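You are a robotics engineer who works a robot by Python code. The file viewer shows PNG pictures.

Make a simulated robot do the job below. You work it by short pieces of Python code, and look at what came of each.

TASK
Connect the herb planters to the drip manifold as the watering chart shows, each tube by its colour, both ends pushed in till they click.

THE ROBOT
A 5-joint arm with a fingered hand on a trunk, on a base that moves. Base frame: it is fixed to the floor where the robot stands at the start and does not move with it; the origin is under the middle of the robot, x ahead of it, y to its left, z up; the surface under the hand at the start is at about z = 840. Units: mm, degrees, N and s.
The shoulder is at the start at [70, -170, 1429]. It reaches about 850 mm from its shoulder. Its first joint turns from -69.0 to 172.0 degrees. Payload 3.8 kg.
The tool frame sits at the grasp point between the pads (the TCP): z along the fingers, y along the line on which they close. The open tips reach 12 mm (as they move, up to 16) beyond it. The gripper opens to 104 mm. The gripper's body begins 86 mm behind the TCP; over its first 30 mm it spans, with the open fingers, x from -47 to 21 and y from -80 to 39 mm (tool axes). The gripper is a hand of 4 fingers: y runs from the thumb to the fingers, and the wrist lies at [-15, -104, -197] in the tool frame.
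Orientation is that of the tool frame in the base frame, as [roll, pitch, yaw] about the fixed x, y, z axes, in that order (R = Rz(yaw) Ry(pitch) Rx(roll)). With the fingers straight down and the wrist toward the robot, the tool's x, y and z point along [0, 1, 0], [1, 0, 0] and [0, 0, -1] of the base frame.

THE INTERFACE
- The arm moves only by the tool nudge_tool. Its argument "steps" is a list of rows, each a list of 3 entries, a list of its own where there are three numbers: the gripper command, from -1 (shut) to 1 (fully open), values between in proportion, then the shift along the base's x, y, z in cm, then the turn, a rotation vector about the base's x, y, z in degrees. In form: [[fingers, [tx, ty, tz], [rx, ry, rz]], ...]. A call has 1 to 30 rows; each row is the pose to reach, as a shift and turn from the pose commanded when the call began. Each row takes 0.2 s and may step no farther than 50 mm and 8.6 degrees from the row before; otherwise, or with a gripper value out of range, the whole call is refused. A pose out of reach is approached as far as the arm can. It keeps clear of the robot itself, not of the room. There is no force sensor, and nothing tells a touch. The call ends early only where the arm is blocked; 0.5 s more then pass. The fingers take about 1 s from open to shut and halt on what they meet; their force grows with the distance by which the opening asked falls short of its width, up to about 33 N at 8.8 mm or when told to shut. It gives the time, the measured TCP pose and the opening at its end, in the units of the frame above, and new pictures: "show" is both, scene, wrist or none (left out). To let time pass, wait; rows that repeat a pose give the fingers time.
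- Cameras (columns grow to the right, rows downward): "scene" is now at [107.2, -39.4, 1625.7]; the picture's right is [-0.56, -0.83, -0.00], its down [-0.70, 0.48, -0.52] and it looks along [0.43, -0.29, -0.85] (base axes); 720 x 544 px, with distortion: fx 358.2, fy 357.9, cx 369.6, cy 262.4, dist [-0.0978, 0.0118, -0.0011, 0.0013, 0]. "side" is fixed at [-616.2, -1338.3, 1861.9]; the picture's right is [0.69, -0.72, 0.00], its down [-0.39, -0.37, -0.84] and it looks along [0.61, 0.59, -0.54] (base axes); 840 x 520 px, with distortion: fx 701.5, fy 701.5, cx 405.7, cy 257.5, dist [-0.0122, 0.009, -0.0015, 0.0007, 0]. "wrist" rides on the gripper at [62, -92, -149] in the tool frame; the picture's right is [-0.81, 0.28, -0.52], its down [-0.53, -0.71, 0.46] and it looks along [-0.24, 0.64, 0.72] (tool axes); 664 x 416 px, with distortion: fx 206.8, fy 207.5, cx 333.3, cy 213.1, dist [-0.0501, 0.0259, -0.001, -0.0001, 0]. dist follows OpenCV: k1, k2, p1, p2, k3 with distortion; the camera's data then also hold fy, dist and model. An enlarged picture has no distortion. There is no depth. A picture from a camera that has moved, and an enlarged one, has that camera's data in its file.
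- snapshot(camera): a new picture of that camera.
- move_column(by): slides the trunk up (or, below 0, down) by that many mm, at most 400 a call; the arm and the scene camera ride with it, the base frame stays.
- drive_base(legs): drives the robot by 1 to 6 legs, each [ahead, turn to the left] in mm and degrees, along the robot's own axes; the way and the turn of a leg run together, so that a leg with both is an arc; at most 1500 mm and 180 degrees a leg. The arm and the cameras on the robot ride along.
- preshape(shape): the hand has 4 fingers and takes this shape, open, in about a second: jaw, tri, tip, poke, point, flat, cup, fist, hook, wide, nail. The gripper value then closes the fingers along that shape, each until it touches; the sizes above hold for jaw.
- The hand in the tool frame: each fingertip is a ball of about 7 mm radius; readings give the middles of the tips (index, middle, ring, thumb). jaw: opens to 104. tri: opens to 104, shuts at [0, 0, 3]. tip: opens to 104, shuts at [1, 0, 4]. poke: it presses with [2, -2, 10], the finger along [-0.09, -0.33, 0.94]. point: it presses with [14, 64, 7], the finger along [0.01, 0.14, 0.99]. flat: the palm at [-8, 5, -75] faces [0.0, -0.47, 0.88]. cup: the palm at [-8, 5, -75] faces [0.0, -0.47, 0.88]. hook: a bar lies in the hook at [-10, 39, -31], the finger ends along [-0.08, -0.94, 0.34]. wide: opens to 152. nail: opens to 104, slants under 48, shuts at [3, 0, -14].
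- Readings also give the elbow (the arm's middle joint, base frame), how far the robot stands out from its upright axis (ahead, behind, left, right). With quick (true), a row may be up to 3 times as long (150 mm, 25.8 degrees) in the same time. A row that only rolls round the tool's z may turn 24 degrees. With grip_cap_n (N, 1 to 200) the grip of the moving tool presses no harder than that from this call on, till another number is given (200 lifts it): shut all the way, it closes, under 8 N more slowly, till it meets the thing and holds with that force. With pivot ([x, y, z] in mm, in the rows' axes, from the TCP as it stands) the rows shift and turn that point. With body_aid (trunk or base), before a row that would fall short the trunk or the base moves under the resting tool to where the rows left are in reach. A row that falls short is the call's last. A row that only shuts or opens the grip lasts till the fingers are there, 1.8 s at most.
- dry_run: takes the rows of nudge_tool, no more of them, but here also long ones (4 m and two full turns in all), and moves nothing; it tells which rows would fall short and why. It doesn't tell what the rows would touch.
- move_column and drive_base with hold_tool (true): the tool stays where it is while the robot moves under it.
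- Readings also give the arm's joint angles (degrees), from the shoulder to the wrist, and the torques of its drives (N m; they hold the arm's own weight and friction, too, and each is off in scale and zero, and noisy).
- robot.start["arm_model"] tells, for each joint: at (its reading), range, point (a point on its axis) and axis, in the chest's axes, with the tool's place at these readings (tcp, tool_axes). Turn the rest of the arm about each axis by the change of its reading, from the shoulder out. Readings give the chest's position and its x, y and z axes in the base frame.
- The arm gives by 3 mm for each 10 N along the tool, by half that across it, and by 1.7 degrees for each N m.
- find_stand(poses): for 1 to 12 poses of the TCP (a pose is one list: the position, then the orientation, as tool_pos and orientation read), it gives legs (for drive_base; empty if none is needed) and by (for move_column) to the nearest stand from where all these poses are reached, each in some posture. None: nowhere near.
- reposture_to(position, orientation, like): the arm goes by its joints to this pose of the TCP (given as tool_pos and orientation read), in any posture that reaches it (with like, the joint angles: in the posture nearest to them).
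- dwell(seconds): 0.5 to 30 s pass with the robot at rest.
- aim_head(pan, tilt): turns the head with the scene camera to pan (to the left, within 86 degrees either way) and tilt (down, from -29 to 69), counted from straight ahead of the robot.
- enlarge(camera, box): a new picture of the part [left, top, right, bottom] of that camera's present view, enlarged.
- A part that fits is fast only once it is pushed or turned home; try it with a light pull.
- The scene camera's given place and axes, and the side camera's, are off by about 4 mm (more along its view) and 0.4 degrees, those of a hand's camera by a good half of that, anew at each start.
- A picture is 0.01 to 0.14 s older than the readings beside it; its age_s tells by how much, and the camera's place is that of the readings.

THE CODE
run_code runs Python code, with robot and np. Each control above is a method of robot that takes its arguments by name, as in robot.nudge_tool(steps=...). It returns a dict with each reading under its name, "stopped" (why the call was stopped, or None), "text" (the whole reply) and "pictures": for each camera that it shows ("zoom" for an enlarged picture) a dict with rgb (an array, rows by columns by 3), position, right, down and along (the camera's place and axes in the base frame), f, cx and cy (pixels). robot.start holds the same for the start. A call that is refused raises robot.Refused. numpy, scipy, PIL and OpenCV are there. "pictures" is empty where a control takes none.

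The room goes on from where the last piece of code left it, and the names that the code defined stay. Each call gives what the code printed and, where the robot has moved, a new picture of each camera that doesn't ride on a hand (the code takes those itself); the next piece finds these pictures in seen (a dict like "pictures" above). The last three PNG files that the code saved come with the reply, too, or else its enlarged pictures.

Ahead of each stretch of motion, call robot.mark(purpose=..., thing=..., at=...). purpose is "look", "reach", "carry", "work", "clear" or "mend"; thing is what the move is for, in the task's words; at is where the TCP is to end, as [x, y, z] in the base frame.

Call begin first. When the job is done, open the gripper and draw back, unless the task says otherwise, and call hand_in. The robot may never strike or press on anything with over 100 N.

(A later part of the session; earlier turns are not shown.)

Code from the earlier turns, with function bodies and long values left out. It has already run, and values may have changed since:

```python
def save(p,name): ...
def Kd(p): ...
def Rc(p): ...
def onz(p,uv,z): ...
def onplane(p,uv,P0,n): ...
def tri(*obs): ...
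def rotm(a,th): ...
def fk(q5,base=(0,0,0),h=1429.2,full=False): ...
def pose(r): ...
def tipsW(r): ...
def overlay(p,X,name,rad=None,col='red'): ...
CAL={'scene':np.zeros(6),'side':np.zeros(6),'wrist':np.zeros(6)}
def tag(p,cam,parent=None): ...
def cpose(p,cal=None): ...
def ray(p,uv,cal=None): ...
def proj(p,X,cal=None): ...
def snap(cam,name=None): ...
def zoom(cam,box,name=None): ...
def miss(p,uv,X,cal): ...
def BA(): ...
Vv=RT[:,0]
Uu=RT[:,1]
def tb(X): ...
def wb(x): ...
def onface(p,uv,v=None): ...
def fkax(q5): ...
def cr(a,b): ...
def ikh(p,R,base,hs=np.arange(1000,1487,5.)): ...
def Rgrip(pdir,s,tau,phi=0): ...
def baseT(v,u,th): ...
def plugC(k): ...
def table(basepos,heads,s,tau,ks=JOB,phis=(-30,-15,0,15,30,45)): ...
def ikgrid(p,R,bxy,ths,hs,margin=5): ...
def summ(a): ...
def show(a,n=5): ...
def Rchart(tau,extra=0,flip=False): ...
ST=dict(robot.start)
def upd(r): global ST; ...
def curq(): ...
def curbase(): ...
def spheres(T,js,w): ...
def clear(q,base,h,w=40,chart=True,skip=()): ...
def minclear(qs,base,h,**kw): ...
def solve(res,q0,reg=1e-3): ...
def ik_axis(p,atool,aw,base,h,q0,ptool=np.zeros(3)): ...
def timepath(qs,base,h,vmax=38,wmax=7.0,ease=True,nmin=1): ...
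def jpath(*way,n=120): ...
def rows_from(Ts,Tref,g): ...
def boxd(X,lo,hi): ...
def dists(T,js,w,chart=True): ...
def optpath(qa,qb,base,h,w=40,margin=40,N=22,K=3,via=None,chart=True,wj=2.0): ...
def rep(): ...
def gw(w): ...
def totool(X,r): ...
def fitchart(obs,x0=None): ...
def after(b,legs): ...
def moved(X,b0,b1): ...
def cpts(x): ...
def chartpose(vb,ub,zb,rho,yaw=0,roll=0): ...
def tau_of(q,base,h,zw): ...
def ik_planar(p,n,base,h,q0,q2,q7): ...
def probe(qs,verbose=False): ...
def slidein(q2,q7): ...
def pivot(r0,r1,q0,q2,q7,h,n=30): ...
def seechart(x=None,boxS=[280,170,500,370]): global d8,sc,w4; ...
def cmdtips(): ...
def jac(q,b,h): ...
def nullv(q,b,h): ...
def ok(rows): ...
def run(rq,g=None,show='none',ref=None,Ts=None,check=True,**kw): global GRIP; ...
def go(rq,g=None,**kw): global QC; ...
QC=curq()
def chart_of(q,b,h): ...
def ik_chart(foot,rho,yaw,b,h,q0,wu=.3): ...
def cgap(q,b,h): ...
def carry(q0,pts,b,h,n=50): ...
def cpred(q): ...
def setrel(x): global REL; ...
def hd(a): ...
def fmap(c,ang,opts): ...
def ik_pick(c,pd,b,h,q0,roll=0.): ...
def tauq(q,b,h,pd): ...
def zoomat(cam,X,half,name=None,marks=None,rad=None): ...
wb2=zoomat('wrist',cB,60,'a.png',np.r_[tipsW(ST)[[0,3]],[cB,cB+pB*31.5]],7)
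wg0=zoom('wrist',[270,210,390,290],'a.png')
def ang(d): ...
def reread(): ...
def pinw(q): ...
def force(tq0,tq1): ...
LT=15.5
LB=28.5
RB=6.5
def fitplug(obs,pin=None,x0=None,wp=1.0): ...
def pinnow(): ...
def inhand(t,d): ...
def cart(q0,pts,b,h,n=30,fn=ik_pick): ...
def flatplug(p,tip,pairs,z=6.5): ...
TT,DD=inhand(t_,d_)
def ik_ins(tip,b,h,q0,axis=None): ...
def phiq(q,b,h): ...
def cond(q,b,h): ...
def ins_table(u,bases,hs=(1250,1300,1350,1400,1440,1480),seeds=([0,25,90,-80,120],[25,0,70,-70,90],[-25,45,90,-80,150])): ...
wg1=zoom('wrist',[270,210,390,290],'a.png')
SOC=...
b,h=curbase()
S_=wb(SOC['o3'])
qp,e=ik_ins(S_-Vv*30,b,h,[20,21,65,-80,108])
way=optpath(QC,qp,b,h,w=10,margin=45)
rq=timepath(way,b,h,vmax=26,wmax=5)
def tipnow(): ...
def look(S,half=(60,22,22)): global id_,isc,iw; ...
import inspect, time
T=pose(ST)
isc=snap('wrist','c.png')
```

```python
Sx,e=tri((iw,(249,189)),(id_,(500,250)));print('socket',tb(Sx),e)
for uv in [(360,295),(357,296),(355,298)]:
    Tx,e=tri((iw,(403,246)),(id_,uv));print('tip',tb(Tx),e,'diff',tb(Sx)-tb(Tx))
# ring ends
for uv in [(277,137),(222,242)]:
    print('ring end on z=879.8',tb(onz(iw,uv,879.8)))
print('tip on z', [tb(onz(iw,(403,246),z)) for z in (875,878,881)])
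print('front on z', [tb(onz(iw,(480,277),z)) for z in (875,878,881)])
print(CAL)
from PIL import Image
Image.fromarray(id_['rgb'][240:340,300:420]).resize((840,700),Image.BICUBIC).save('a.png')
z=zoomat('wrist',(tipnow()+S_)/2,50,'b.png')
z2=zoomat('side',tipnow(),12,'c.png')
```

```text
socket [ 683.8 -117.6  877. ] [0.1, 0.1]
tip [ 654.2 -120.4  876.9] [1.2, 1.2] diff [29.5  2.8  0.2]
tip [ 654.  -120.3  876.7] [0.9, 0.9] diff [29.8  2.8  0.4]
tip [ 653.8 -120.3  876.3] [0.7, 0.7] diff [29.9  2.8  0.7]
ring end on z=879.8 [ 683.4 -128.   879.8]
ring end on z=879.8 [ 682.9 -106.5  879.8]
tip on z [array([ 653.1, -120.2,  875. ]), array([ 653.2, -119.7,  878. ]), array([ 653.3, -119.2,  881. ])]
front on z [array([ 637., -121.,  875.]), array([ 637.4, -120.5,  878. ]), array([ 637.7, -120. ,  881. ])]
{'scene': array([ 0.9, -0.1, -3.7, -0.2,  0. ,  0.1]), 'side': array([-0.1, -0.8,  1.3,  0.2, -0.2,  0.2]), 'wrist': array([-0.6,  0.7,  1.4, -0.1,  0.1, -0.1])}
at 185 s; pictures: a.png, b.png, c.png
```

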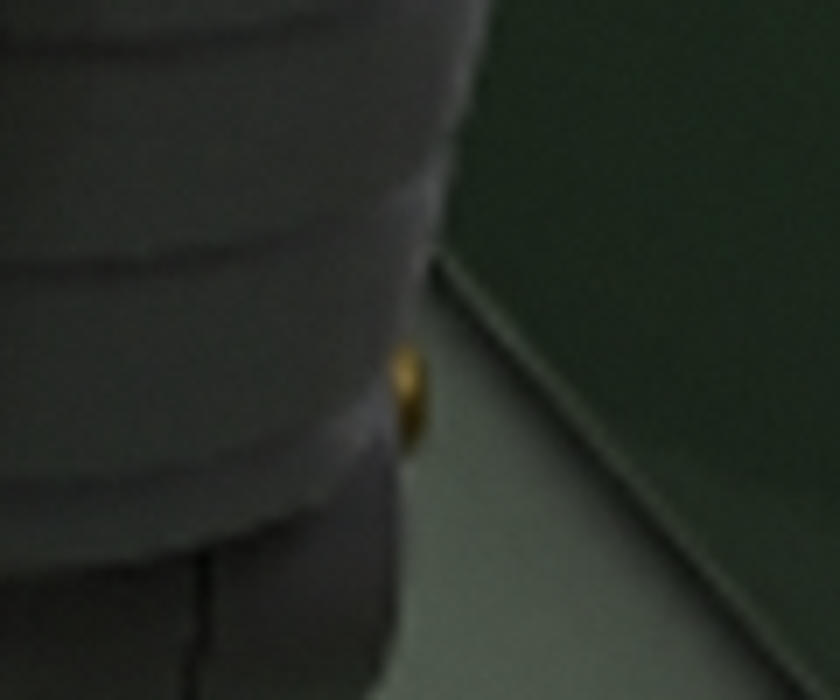

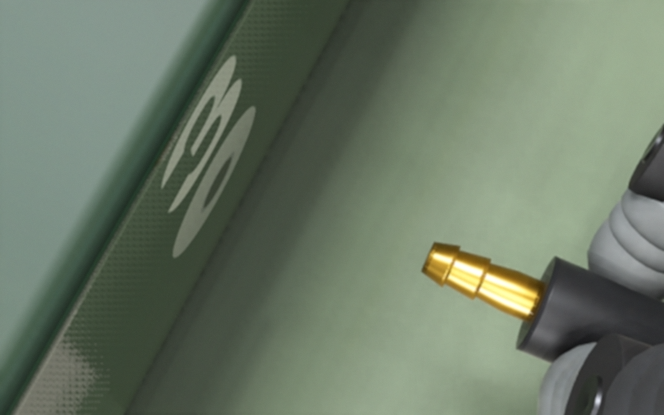

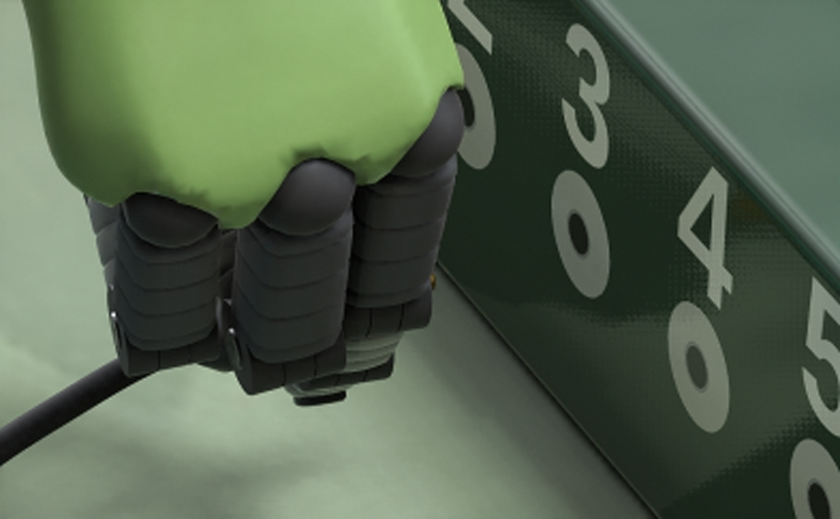

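```python
def crop(p,box,name,sc=5,gam=0.6):
    a=p['rgb'][box[1]:box[3],box[0]:box[2]].astype(float)/255
    Image.fromarray((255*a**gam).astype('uint8')).resize(((box[2]-box[0])*sc,(box[3]-box[1])*sc),Image.BICUBIC).save(name)
zs=[zoomat('wrist',(tipnow()+S_)/2,50) for i in range(3)]
zz=dict(zs[0]);zz['rgb']=np.mean([k['rgb'] for k in zs],0).astype('uint8')
crop(zz,(410,220,600,380),'a.png',5)
def circ(c,d,r,n=40):
    a=np.cross(d,[0,0,1.]);a/=np.linalg.norm(a);b=np.cross(d,a)
    t=np.linspace(0,2*np.pi,n);return c+r*(np.outer(np.cos(t),a)+np.outer(np.sin(t),b))
from PIL import ImageDraw
def drawplug(p,t,d,box,name,sc=5,gam=0.6):
    crop(p,box,name,sc,gam);im=Image.open(name);dr=ImageDraw.Draw(im)
    for c,r in [(t,1.9),(t-d*LT,RB),(t-d*LT,2.7),(t-d*(LT+LB),RB)]:
        uv=(proj(p,circ(c,d,r))-box[:2]+0.5)*sc
        dr.line([tuple(x) for x in uv],fill=(255,0,0),width=1)
    im.save(name)
Tx,e=tri((zz,(427,261)),(id_,(357,296)));print(tb(Tx),e)
for nm,pit in (('b.png',0),('c.png',-7)):
    d=hd(2.9)*np.cos(np.radians(pit))+np.array([0,0,np.sin(np.radians(pit))])
    if abs(tb(d)[0])<0.9: d=wb([np.cos(np.radians(2.9))*np.cos(np.radians(pit)),np.sin(np.radians(2.9)),np.sin(np.radians(pit))])
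    drawplug(zz,Tx,d,(410,220,600,380),nm);print(tb(d))
```

```text
[ 654.3 -120.3  876.6] [0.7, 0.7]
[1.  0.1 0. ]
[ 1.   0.1 -0.1]
at 189 s; pictures: a.png, b.png, c.png
```

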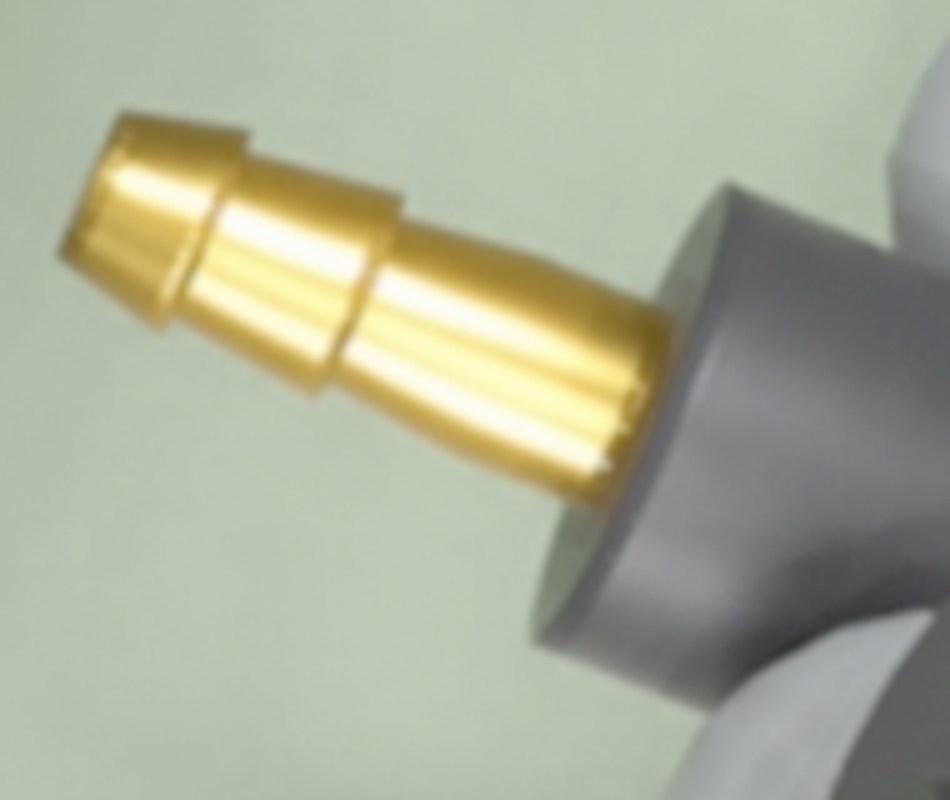

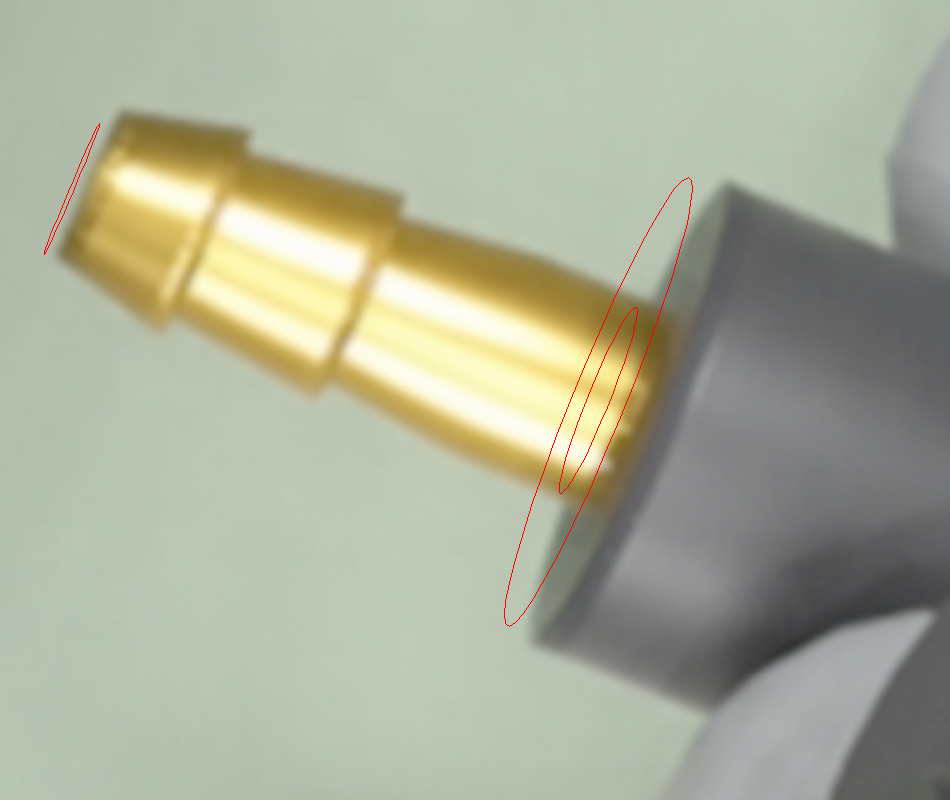

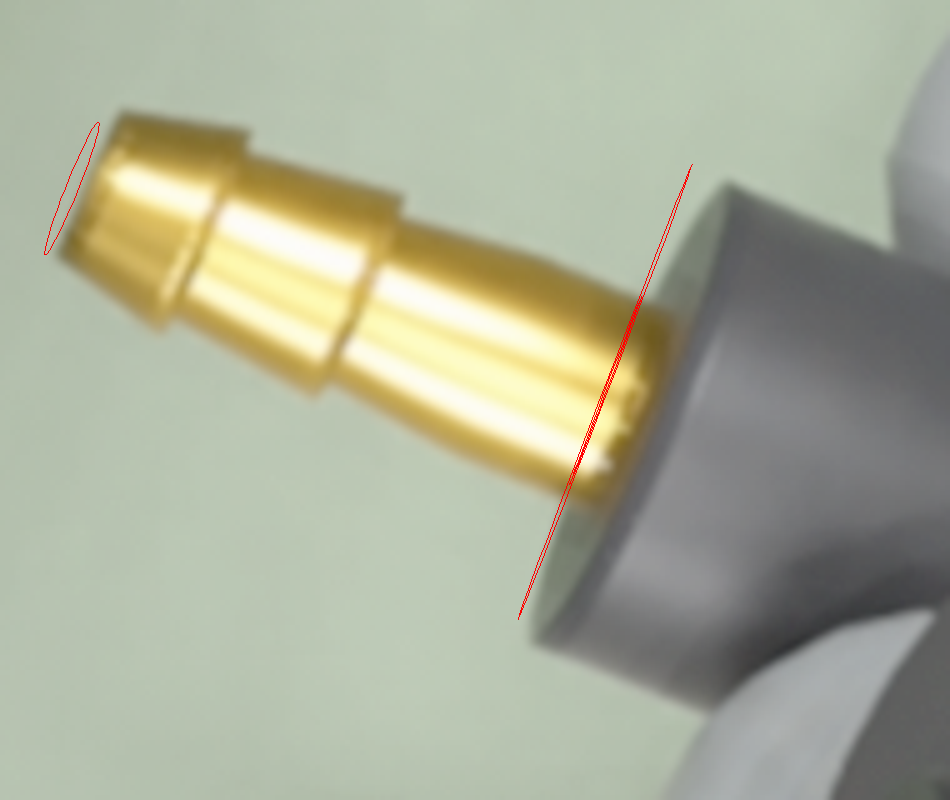

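```python
LT=16.0
def dirT(yaw,pit): return wb([np.cos(np.radians(yaw))*np.cos(np.radians(pit)),np.sin(np.radians(yaw))*np.cos(np.radians(pit)),np.sin(np.radians(pit))])
TT,DD=inhand(wb([653.8,-120.3,876.6]),dirT(2.5,2))
S3=wb([683.8,-117.6,877.0])
b,h=curbase()
lag=pose(ST)[:3,3]-fk(QC,b,h)[:3,3];print('lag',tb(lag))
qs=[];q=QC
for dv in (-20,-11,-6,-5):
    r=ik_ins(S3+Vv*dv,b,h,q);print(r);q=r[0] if isinstance(r,tuple) else r;qs.append(q)
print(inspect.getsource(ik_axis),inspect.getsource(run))
```

```text
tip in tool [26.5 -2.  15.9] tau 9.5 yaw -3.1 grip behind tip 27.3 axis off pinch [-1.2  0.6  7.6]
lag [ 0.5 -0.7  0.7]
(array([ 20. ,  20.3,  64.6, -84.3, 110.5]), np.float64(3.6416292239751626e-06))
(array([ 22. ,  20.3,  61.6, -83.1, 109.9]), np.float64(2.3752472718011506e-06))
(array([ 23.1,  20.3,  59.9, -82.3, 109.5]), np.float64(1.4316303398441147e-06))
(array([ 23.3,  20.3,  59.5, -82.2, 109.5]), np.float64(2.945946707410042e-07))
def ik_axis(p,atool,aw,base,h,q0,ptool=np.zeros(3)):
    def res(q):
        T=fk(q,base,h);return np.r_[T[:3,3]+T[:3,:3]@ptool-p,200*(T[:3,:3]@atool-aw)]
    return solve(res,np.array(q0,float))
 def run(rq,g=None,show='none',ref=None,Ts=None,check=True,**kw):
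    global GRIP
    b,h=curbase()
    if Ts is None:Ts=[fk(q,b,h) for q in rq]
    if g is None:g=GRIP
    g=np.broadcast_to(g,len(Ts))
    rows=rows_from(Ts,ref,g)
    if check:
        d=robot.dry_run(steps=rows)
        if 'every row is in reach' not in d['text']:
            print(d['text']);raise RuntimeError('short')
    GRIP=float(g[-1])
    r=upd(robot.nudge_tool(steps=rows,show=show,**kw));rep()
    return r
at 189 s; pictures: none, as the robot has not moved
```

```python
zr=zoomat('wrist',S3+Uu*10,95,'a.png')
print(proj(zr,[S3+Uu*44*k for k in (-1,0,1,2)]).round(1))
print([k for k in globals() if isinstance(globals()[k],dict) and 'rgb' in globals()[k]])
for k in globals().copy():
    p=globals()[k]
    if isinstance(p,dict) and 'rgb' in p and p.get('cam')=='wrist': print(k,tb(cpose(p)[0]),round(p['f']))
```

```text
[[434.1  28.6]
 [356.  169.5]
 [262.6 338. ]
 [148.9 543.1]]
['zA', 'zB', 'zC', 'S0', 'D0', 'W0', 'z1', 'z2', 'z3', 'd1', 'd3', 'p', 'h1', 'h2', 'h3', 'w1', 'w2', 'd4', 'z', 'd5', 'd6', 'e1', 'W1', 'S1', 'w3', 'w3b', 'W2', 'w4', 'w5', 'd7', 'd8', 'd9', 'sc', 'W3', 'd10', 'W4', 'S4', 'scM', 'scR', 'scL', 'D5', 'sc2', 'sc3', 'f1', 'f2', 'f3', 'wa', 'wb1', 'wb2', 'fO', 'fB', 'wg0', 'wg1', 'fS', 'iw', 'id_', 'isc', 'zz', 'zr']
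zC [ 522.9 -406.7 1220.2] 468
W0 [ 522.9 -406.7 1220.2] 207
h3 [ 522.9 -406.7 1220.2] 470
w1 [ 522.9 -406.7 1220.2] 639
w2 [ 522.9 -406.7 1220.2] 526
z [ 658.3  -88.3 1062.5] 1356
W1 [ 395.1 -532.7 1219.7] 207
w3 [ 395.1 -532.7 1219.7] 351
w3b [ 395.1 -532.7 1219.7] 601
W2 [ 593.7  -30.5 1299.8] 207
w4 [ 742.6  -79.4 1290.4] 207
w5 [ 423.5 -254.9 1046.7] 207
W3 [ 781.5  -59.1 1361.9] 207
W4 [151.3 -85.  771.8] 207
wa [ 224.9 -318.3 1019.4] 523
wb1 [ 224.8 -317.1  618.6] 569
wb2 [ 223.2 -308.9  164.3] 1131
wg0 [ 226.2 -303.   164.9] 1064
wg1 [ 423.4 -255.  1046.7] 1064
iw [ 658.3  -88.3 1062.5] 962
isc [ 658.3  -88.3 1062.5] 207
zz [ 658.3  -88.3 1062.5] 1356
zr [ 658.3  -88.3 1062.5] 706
at 191 s; pictures: a.png
```

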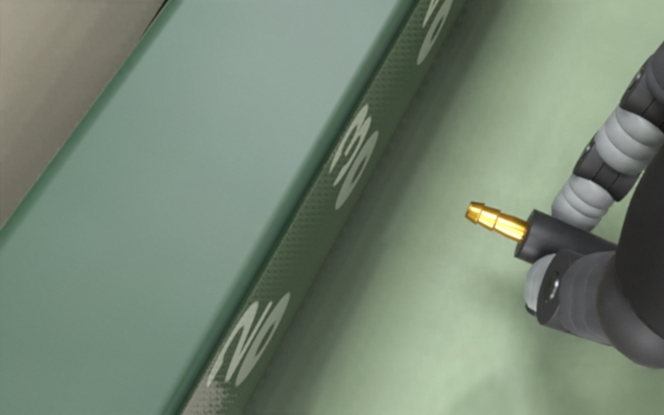

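```python
from PIL import Image
def side(ps,name,gam=0.7):
    ims=[(255*(p['rgb']/255.)**gam).astype('uint8')[:415] for p in ps]
    Image.fromarray(np.vstack(ims)).resize((int(664*1.5),int(415*len(ps)*1.5)),Image.BICUBIC).save(name)
side([wb2,wg0],'a.png');side([wg1,zz],'b.png')
crop(zr,(200,0,500,415),'c.png',3)
```

```text
at 191 s; pictures: a.png, b.png, c.png
```

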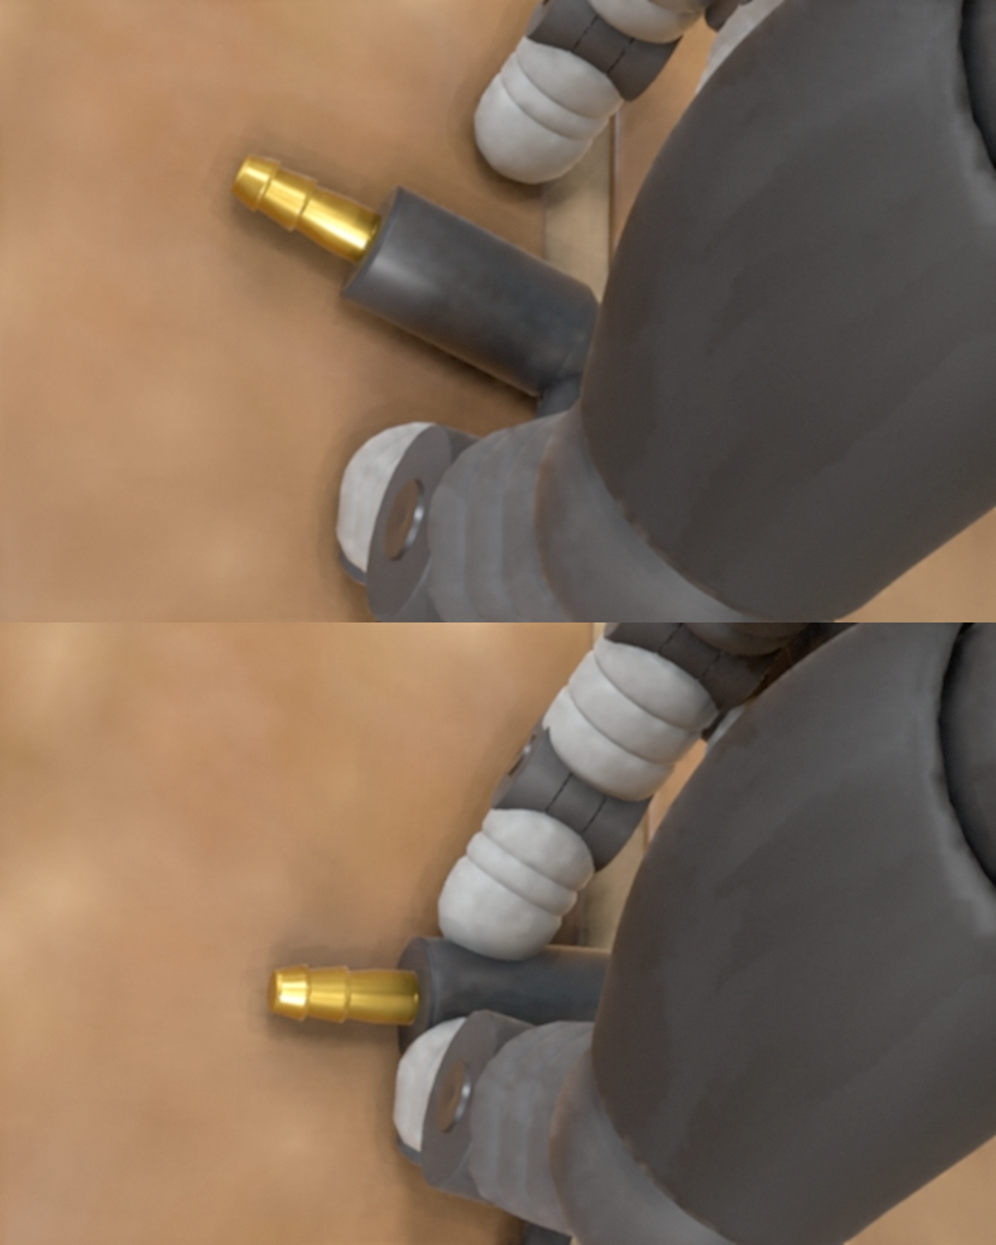

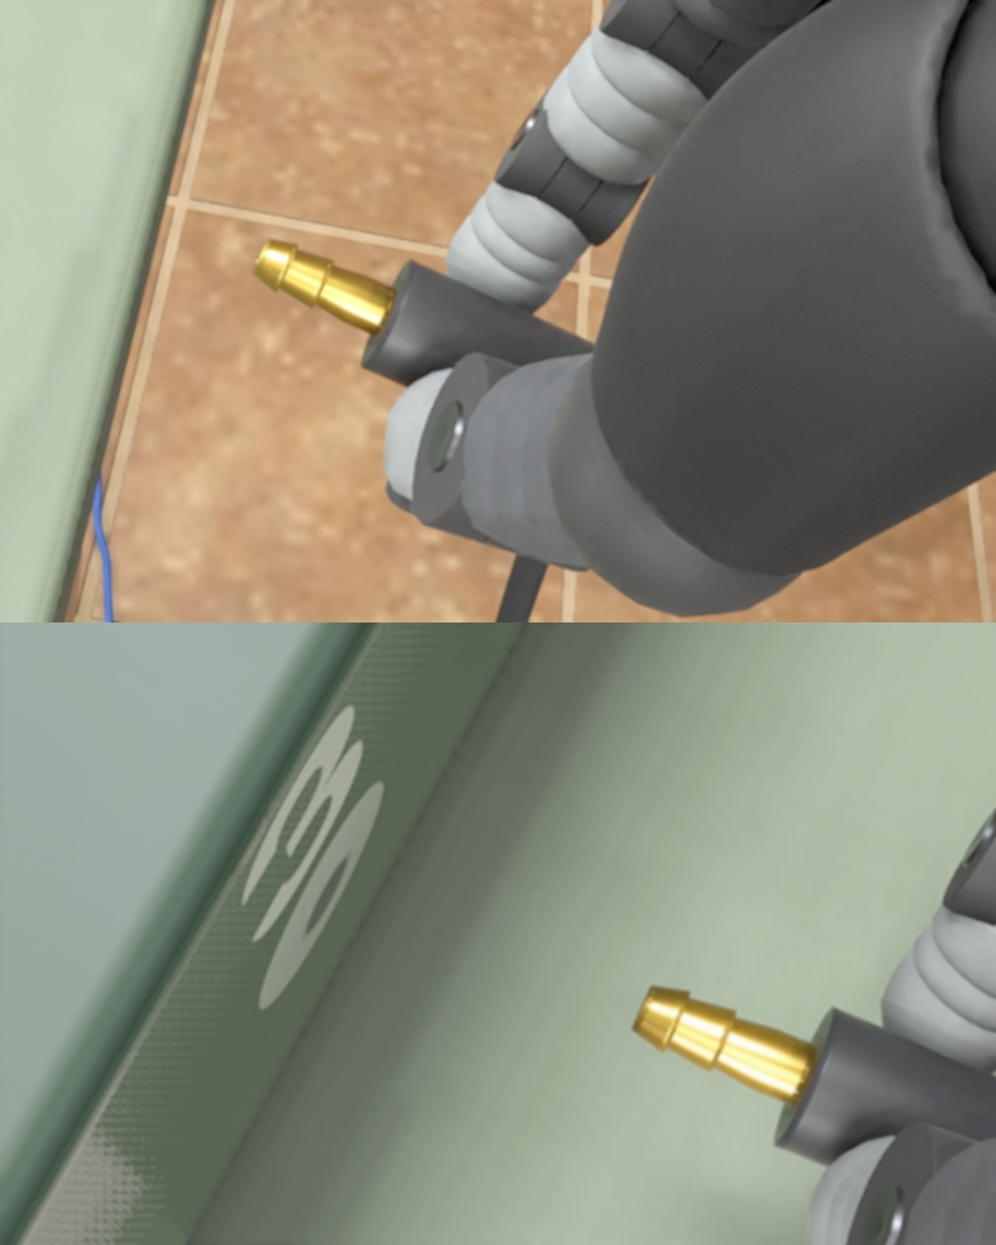

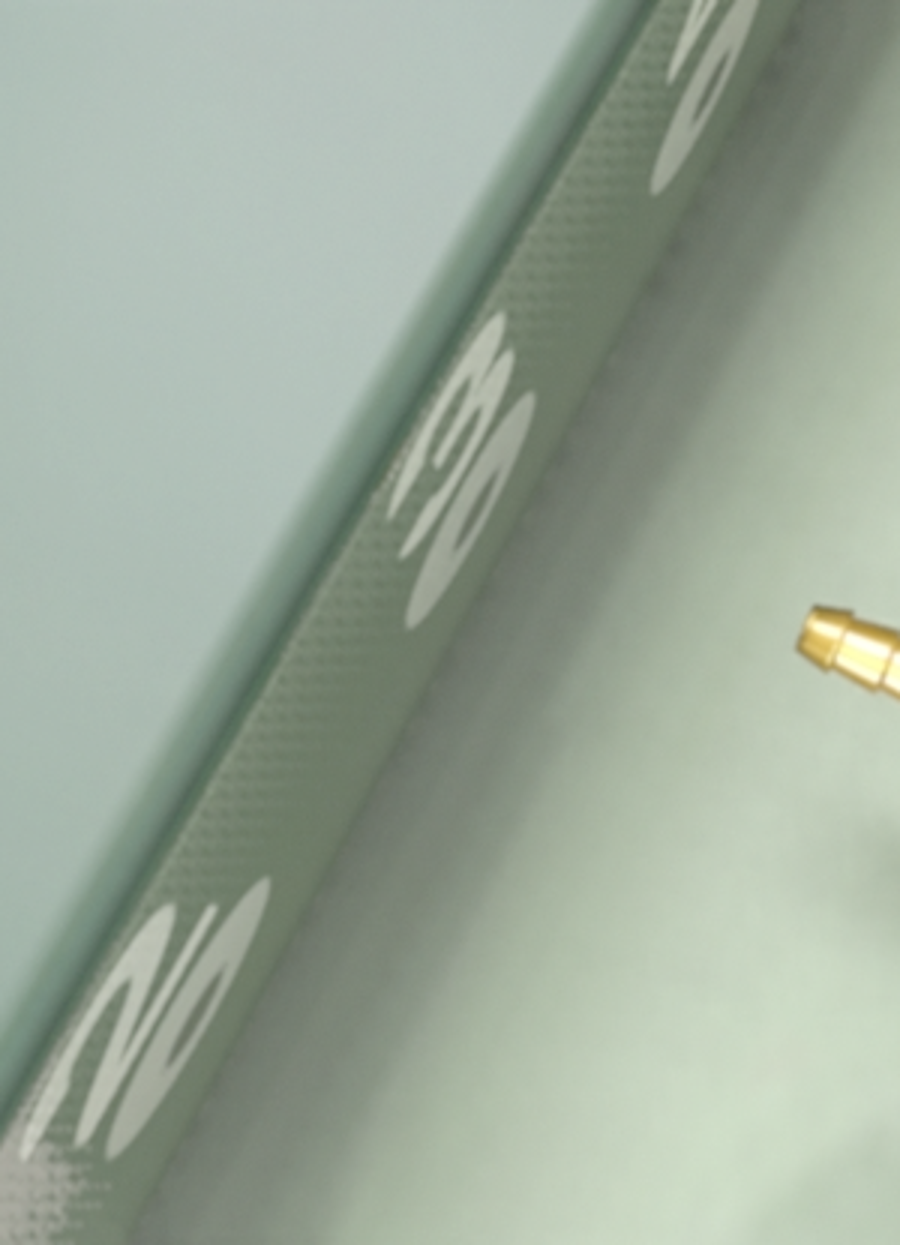

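```python
def c2(uv,sc,off=(0,0)): return (np.array(uv,float)+0.0)/sc-0.5+np.array(off)
H=[c2(x,3,(200,0)) for x in [(707,93),(472,508),(193,1017)]];E=[c2(x,3,(200,0)) for x in [(654,194),(409,629),(110,1158)]]
for z in (876,878,880,882):
    P=[tb(onz(zr,x,z)) for x in H];Q=[tb(onz(zr,x,z)) for x in E];print(z,np.round(P,1).tolist(),'span %.2f %.2f'%(np.linalg.norm(P[2]-P[0]),np.linalg.norm(Q[2]-Q[0])))
def size(p,a,b,z): return np.linalg.norm(onz(p,a,z)-onz(p,b,z))
A=[c2(x,1.5) for x in [(400,186),(342,294),(249,155),(232,188)]]
print('floor: dia',size(wb2,A[0],A[1],6.5),'barb',size(wb2,(A[0]+A[1])/2,(A[2]+A[3])/2,6.5))
B=[c2(x,5,(410,220)) for x in [(728,181),(531,641),(122,110),(57,256)]]
for z in (876,878,880,882): print(z,'dia',size(zz,B[0],B[1],z),'barb',size(zz,(B[0]+B[1])/2,(B[2]+B[3])/2,z),tb(onz(zz,(B[2]+B[3])/2,z)),tb(onz(zz,(B[0]+B[1])/2,z)))
print({k:tb(wb(v)) for k,v in SOC.items()})
print(ST['fingertips'],tb(tipsW(ST)[0]),tb(tipsW(ST)[3]))
```

```text
876 [[683.4, -161.6, 876.0], [683.8, -118.0, 876.0], [683.6, -73.5, 876.0]] span 88.09 88.05
878 [[683.2, -160.8, 878.0], [683.6, -117.7, 878.0], [683.4, -73.7, 878.0]] span 87.14 87.11
880 [[682.9, -160.1, 880.0], [683.3, -117.4, 880.0], [683.1, -73.9, 880.0]] span 86.20 86.16
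882 [[682.6, -159.3, 882.0], [683.0, -117.1, 882.0], [682.8, -74.0, 882.0]] span 85.26 85.22
floor: dia 14.969590566347883 barb 15.705966443663517
876 dia 13.724670917505401 barb 16.08847259327797 [ 653.9 -120.7  876. ] [ 637.8 -121.2  876. ]
878 dia 13.577512516022118 barb 15.915969083112673 [ 654.  -120.3  878. ] [ 638.1 -120.9  878. ]
880 dia 13.430354114538932 barb 15.743465572947397 [ 654. -120.  880.] [ 638.3 -120.5  880. ]
882 dia 13.283195713055749 barb 15.570962062782101 [ 654.1 -119.7  882. ] [ 638.5 -120.2  882. ]
{'o1': array([682.3, -33.2, 879.8]), 'o3': array([ 682.3, -121.2,  879.8]), 'o4': array([ 682.3, -165.2,  879.8]), 'mint': array([ 682.3, -366.6,  879.6]), 'oregano': array([ 682.3, -502.1,  879.6]), 'basil': array([682.3, 260. , 880.3])}
[[1.2, 10.4, 4.3], [-9.2, -2.4, -54.0], [-25.1, -6.6, -61.6], [0.5, -12.6, 3.1]] [ 626.7 -134.1  878.9] [ 625.9 -112.7  887.4]
at 191 s; pictures: none, as the robot has not moved
```

```python
zs=[zoomat('side',tipnow()-Vv*8,26) for i in range(4)]
sd=dict(zs[0]);sd['rgb']=np.mean([k['rgb'] for k in zs],0).astype('uint8')
box=(130,160,630,460);sc_=2
crop(sd,box,'a.png',sc_,0.5)
crop(sd,box,'b.png',sc_,0.5);im=Image.open('b.png');dr=ImageDraw.Draw(im)
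def dcirc(p,c,r,col,d=None):
    if d is None: o=cpose(p)[0];d=(c-o)/np.linalg.norm(c-o)
    uv=(proj(p,circ(c,d,r))-box[:2]+0.5)*sc_;dr.line([tuple(x) for x in uv],fill=col,width=1)
for k in (0,3): dcirc(sd,tipsW(ST)[k],7,(0,255,255))
for z,col in ((877.3,(255,0,0)),(881,(255,255,0))):
    t=wb([654,-120.2,z]);d=dirT(2,2)
    for c,r in [(t,1.9),(t-d*3.5,2.7),(t-d*LT,6.6),(t-d*(LT+LB),6.6)]: dcirc(sd,c,r,col,d)
dcirc(sd,S3,10.5,(255,0,255),Vv)
im.save('b.png')
```

```text
at 191 s; pictures: a.png, b.png
```

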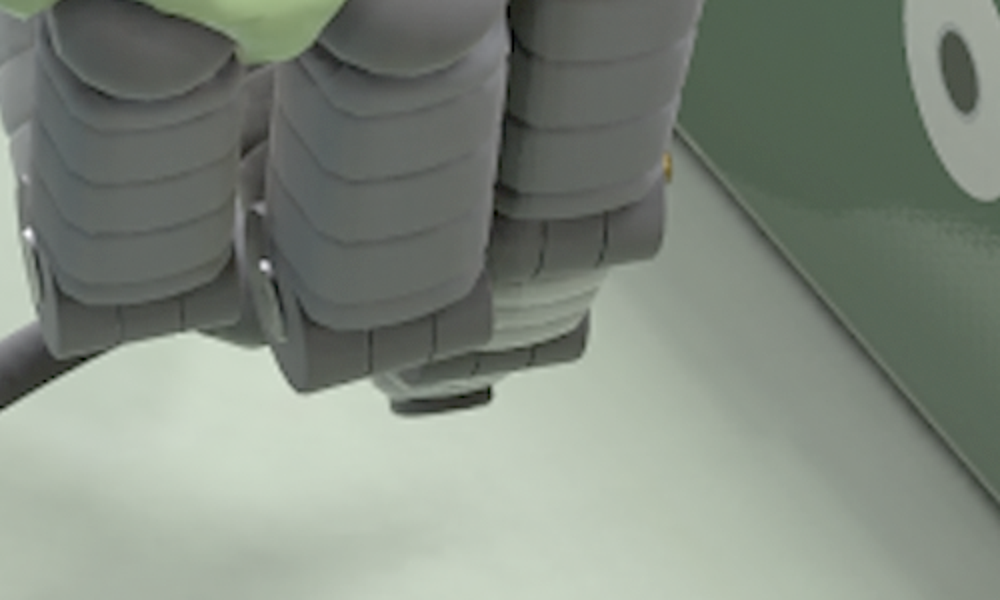

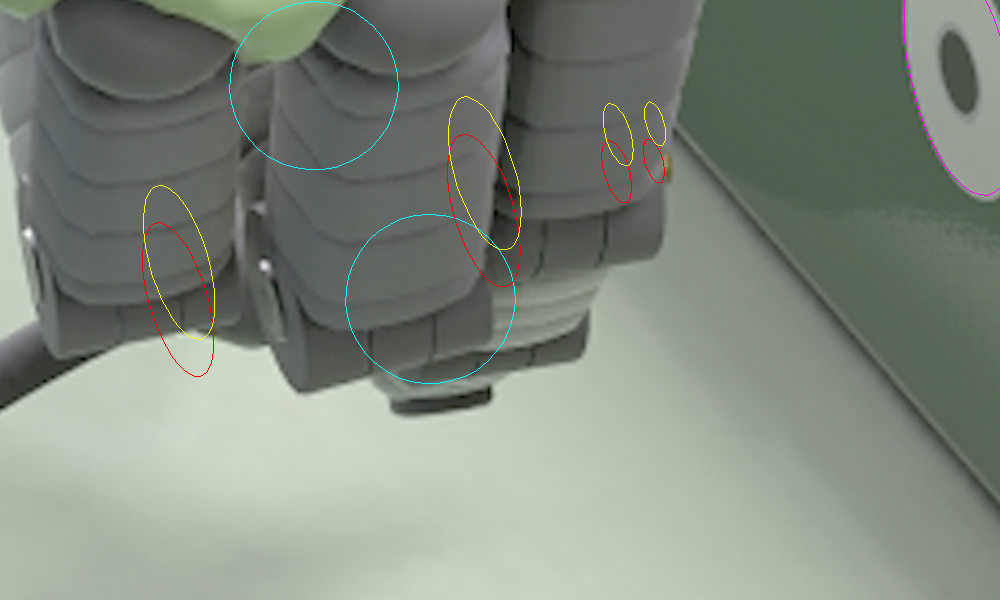

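```python
TT,DD=inhand(wb([654.0,-120.3,877.6]),dirT(2.2,1.5))
S3=wb([683.6,-117.7,877.0])
b,h=curbase()
def insrows(S,dvs,off=(0,0),q0=None,axis=None):
    b,h=curbase();q=QC if q0 is None else q0;qs=[]
    for dv in dvs:
        q,e=ik_ins(S+Vv*dv+Uu*off[0]+np.array([0,0,off[1]]),b,h,q,axis);assert e<0.05,e;qs.append(q)
    return np.array(qs)
robot.mark(purpose='carry',thing='black tube plug to outlet 3',at=[float(x) for x in fk(insrows(S3,[16])[0],b,h)[:3,3]])
go(insrows(S3,(-22,-13,-7,-5),(0.4,-0.4)))
tq0=np.array(ST['torques']) if 'torques' in ST else None
print([k for k in ST])
look(S3,(50,26,28))
print(tb(tipnow()))
```

```text
tip in tool [26.9 -2.3 15. ] tau 9.9 yaw -2.7 grip behind tip 27.6 axis off pinch [-1.1  0.1  6.5]
t 191.7 tcp(tab) [ 649.3 -123.1  885.1] w 7.8 q [ 22.8  20.3  59.9 -81.6 109. ] base(tab) [23.2 67.5] th 20.08 h 1440.1 | fk err [0.2 0.9 0.7] [-0.1 -0.1  0. ]
  q-QC [-0.   0.1 -0.  -0.1 -0.5] lag(tab) [-0.5 -0.6  0. ]
['stopped', 'text', 'time_s', 'tool_pos', 'orientation', 'width', 'shape', 'fingertips', 'joint angles', 'joint torques', 'elbow', "joints allow a turn about the tool's z of", 'trunk travel left (down, up)', 'robot x, y, heading', 'stands out', 'chest position', 'chest axes', 'head pan, tilt', 'pictures']
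pred tip/socket px  wrist [[351.0, 209.0], [315.0, 199.0]] side [[414.0, 273.0], [440.0, 258.0]] scene [[366.0, 286.0], [355.0, 264.0]]
[ 678.4 -118.6  875.7]
at 193 s; pictures: scene, side, a.png, b.png, c.png
```

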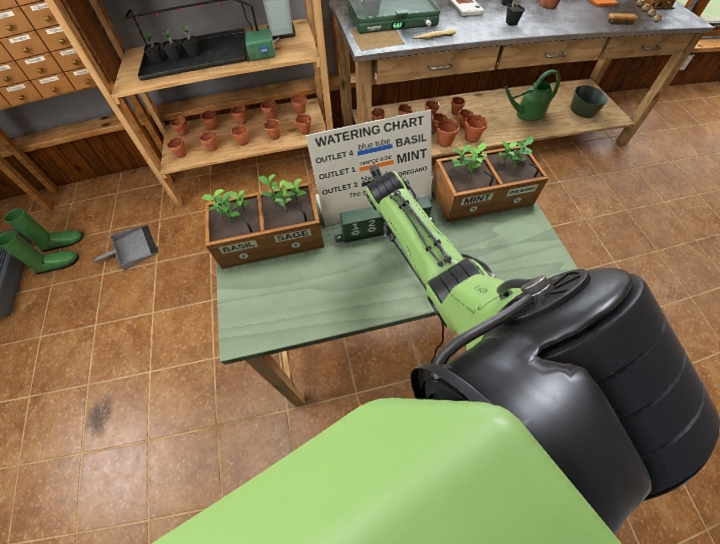

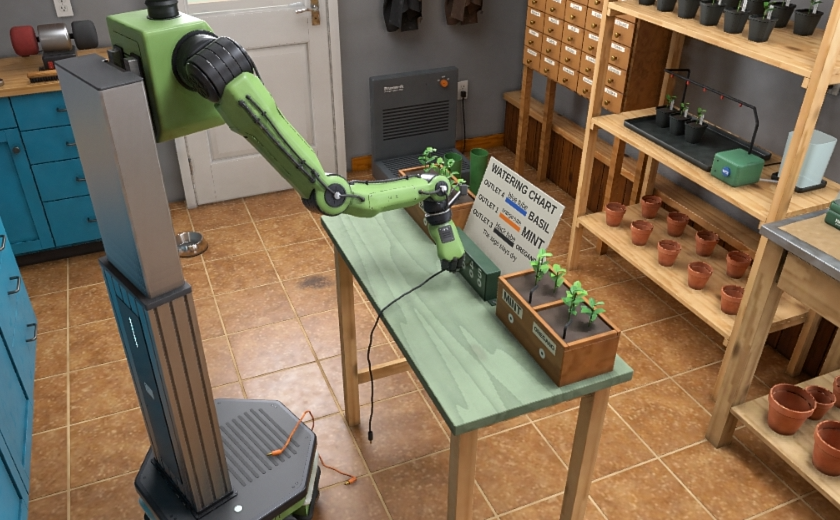

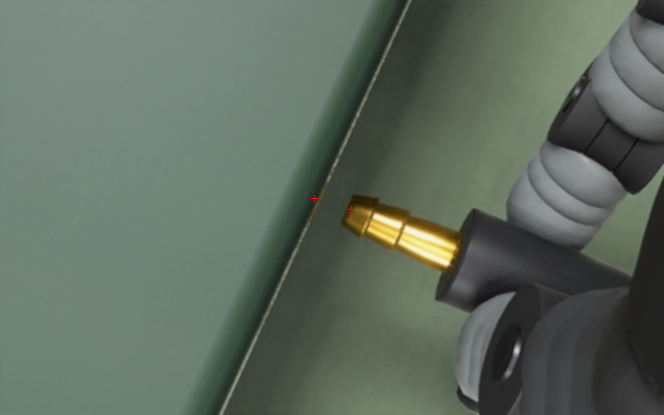

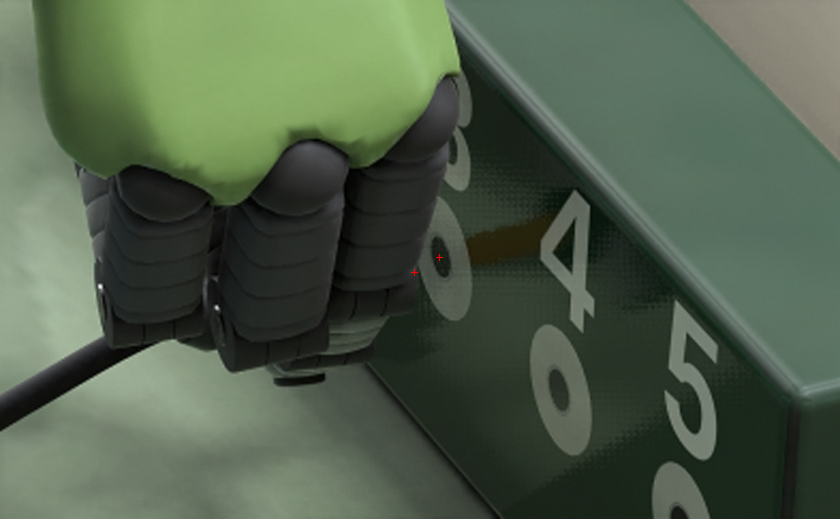

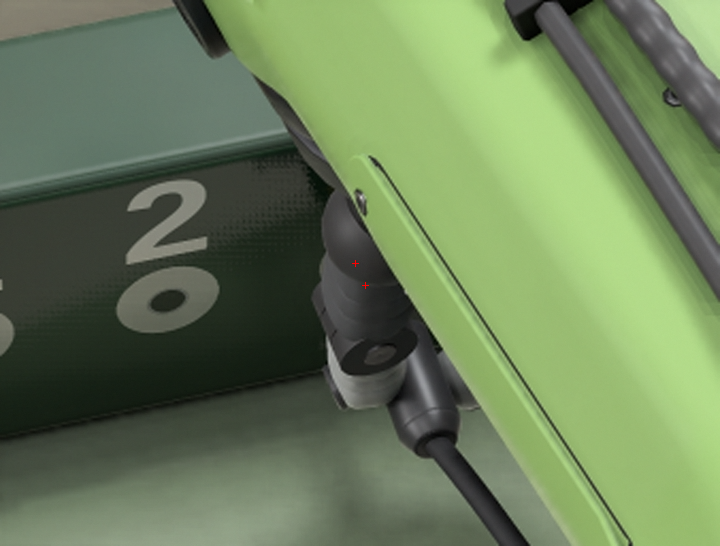

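```python
tq0=np.array(ST['joint torques'])
def onv(p,uv,v):
    o,d=ray(p,uv);return o+d*((v-o@Vv)/(d@Vv))
print('ring2 scene',tb(onv(isc,(168,299),683.6)),'ring2 wrist earlier',tb(onz(zr,H[2],877)))
T=pose(ST);d=T[:3,:3]@DD;t=tipnow();print('rear pred',tb(t-d*(LT+LB)),proj(isc,t-d*(LT+LB)),'axis',tb(d)*57.3)
for v in (632,634,636): print('rear obs',tb(onv(isc,(433,444),v)))
print('ring3,4 side',tb(onv(id_,(441,258),683.6)),tb(onv(id_,(561,390),683.6)))
print('tip wrist',tb(onz(iw,(347,212),876)),tb(onz(iw,(455,256),876)))
crop(isc,(300,280,540,500),'a.png',4,0.55)
crop(id_,(330,180,520,340),'b.png',5,0.55)
```

```text
ring2 scene [683.6 -77.1 878.1] ring2 wrist earlier [683.5 -73.6 877. ]
rear pred [ 633.9 -118.9  876. ] [426.2 453.8] axis [57.3  0.4 -0.3]
rear obs [ 632.  -119.4  881.9]
rear obs [ 634.  -120.2  878.9]
rear obs [ 636.  -120.9  875.8]
ring3,4 side [ 683.6 -118.1  877.2] [ 683.6 -162.5  877.7]
tip wrist [ 678.8 -117.9  876. ] [ 662.6 -118.3  876. ]
at 193 s; pictures: a.png, b.png
```

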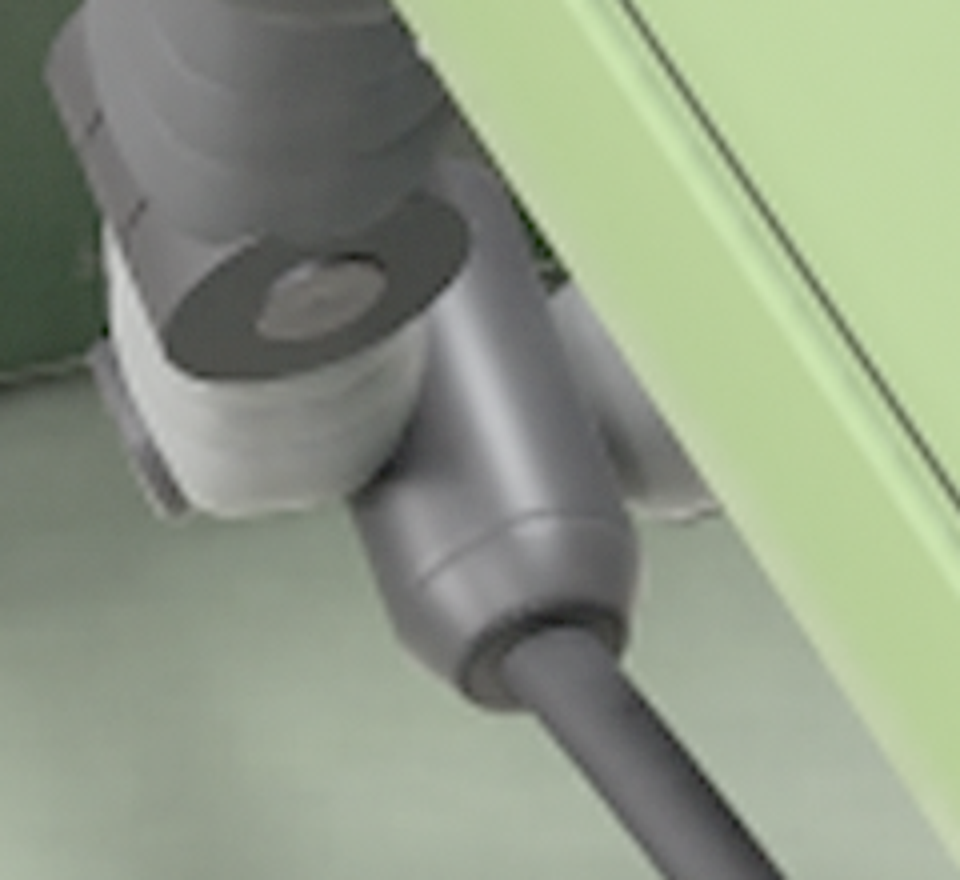

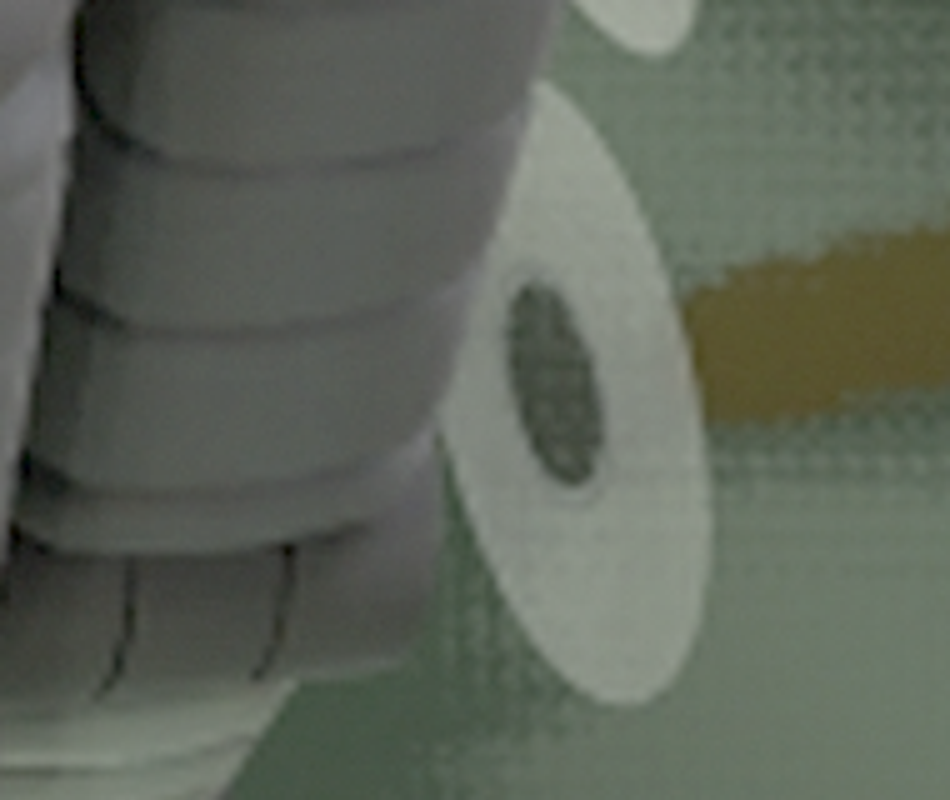

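```python
robot.mark(purpose='work',thing='push black tube plug into outlet 3',at=[float(x) for x in fk(insrows(S3,[16])[0],b,h)[:3,3]])
go(insrows(S3,(-2,1,4,7,9),(0.4,-0.2)))
print('F',tb(force(tq0,ST['joint torques'])),'tip',tb(tipnow()))
iw=zoomat('wrist',tipnow()-Vv*14,50,'a.png',np.array([tipnow()-Vv*16]))
isc=zoomat('scene',tipnow()-Vv*25,28,'b.png',np.array([tipnow()-Vv*44.5]))
```

```text
t 195.1 tcp(tab) [ 660.4 -123.1  886.1] w 5.4 q [ 25.9  20.3  55.  -79.5 108. ] base(tab) [21.7 66.8] th 20.07 h 1439.9 | fk err [ 0.4 -0.6 -0. ] [ 0.1 -0.  -0.1]
  q-QC [-0.1  0.1  0.3 -0.2 -0.6] lag(tab) [-0.8 -0.9  0.3]
F [-5.2  0.4  2.4] tip [ 689.5 -118.4  876.8]
at 196 s; pictures: scene, side, a.png, b.png
```

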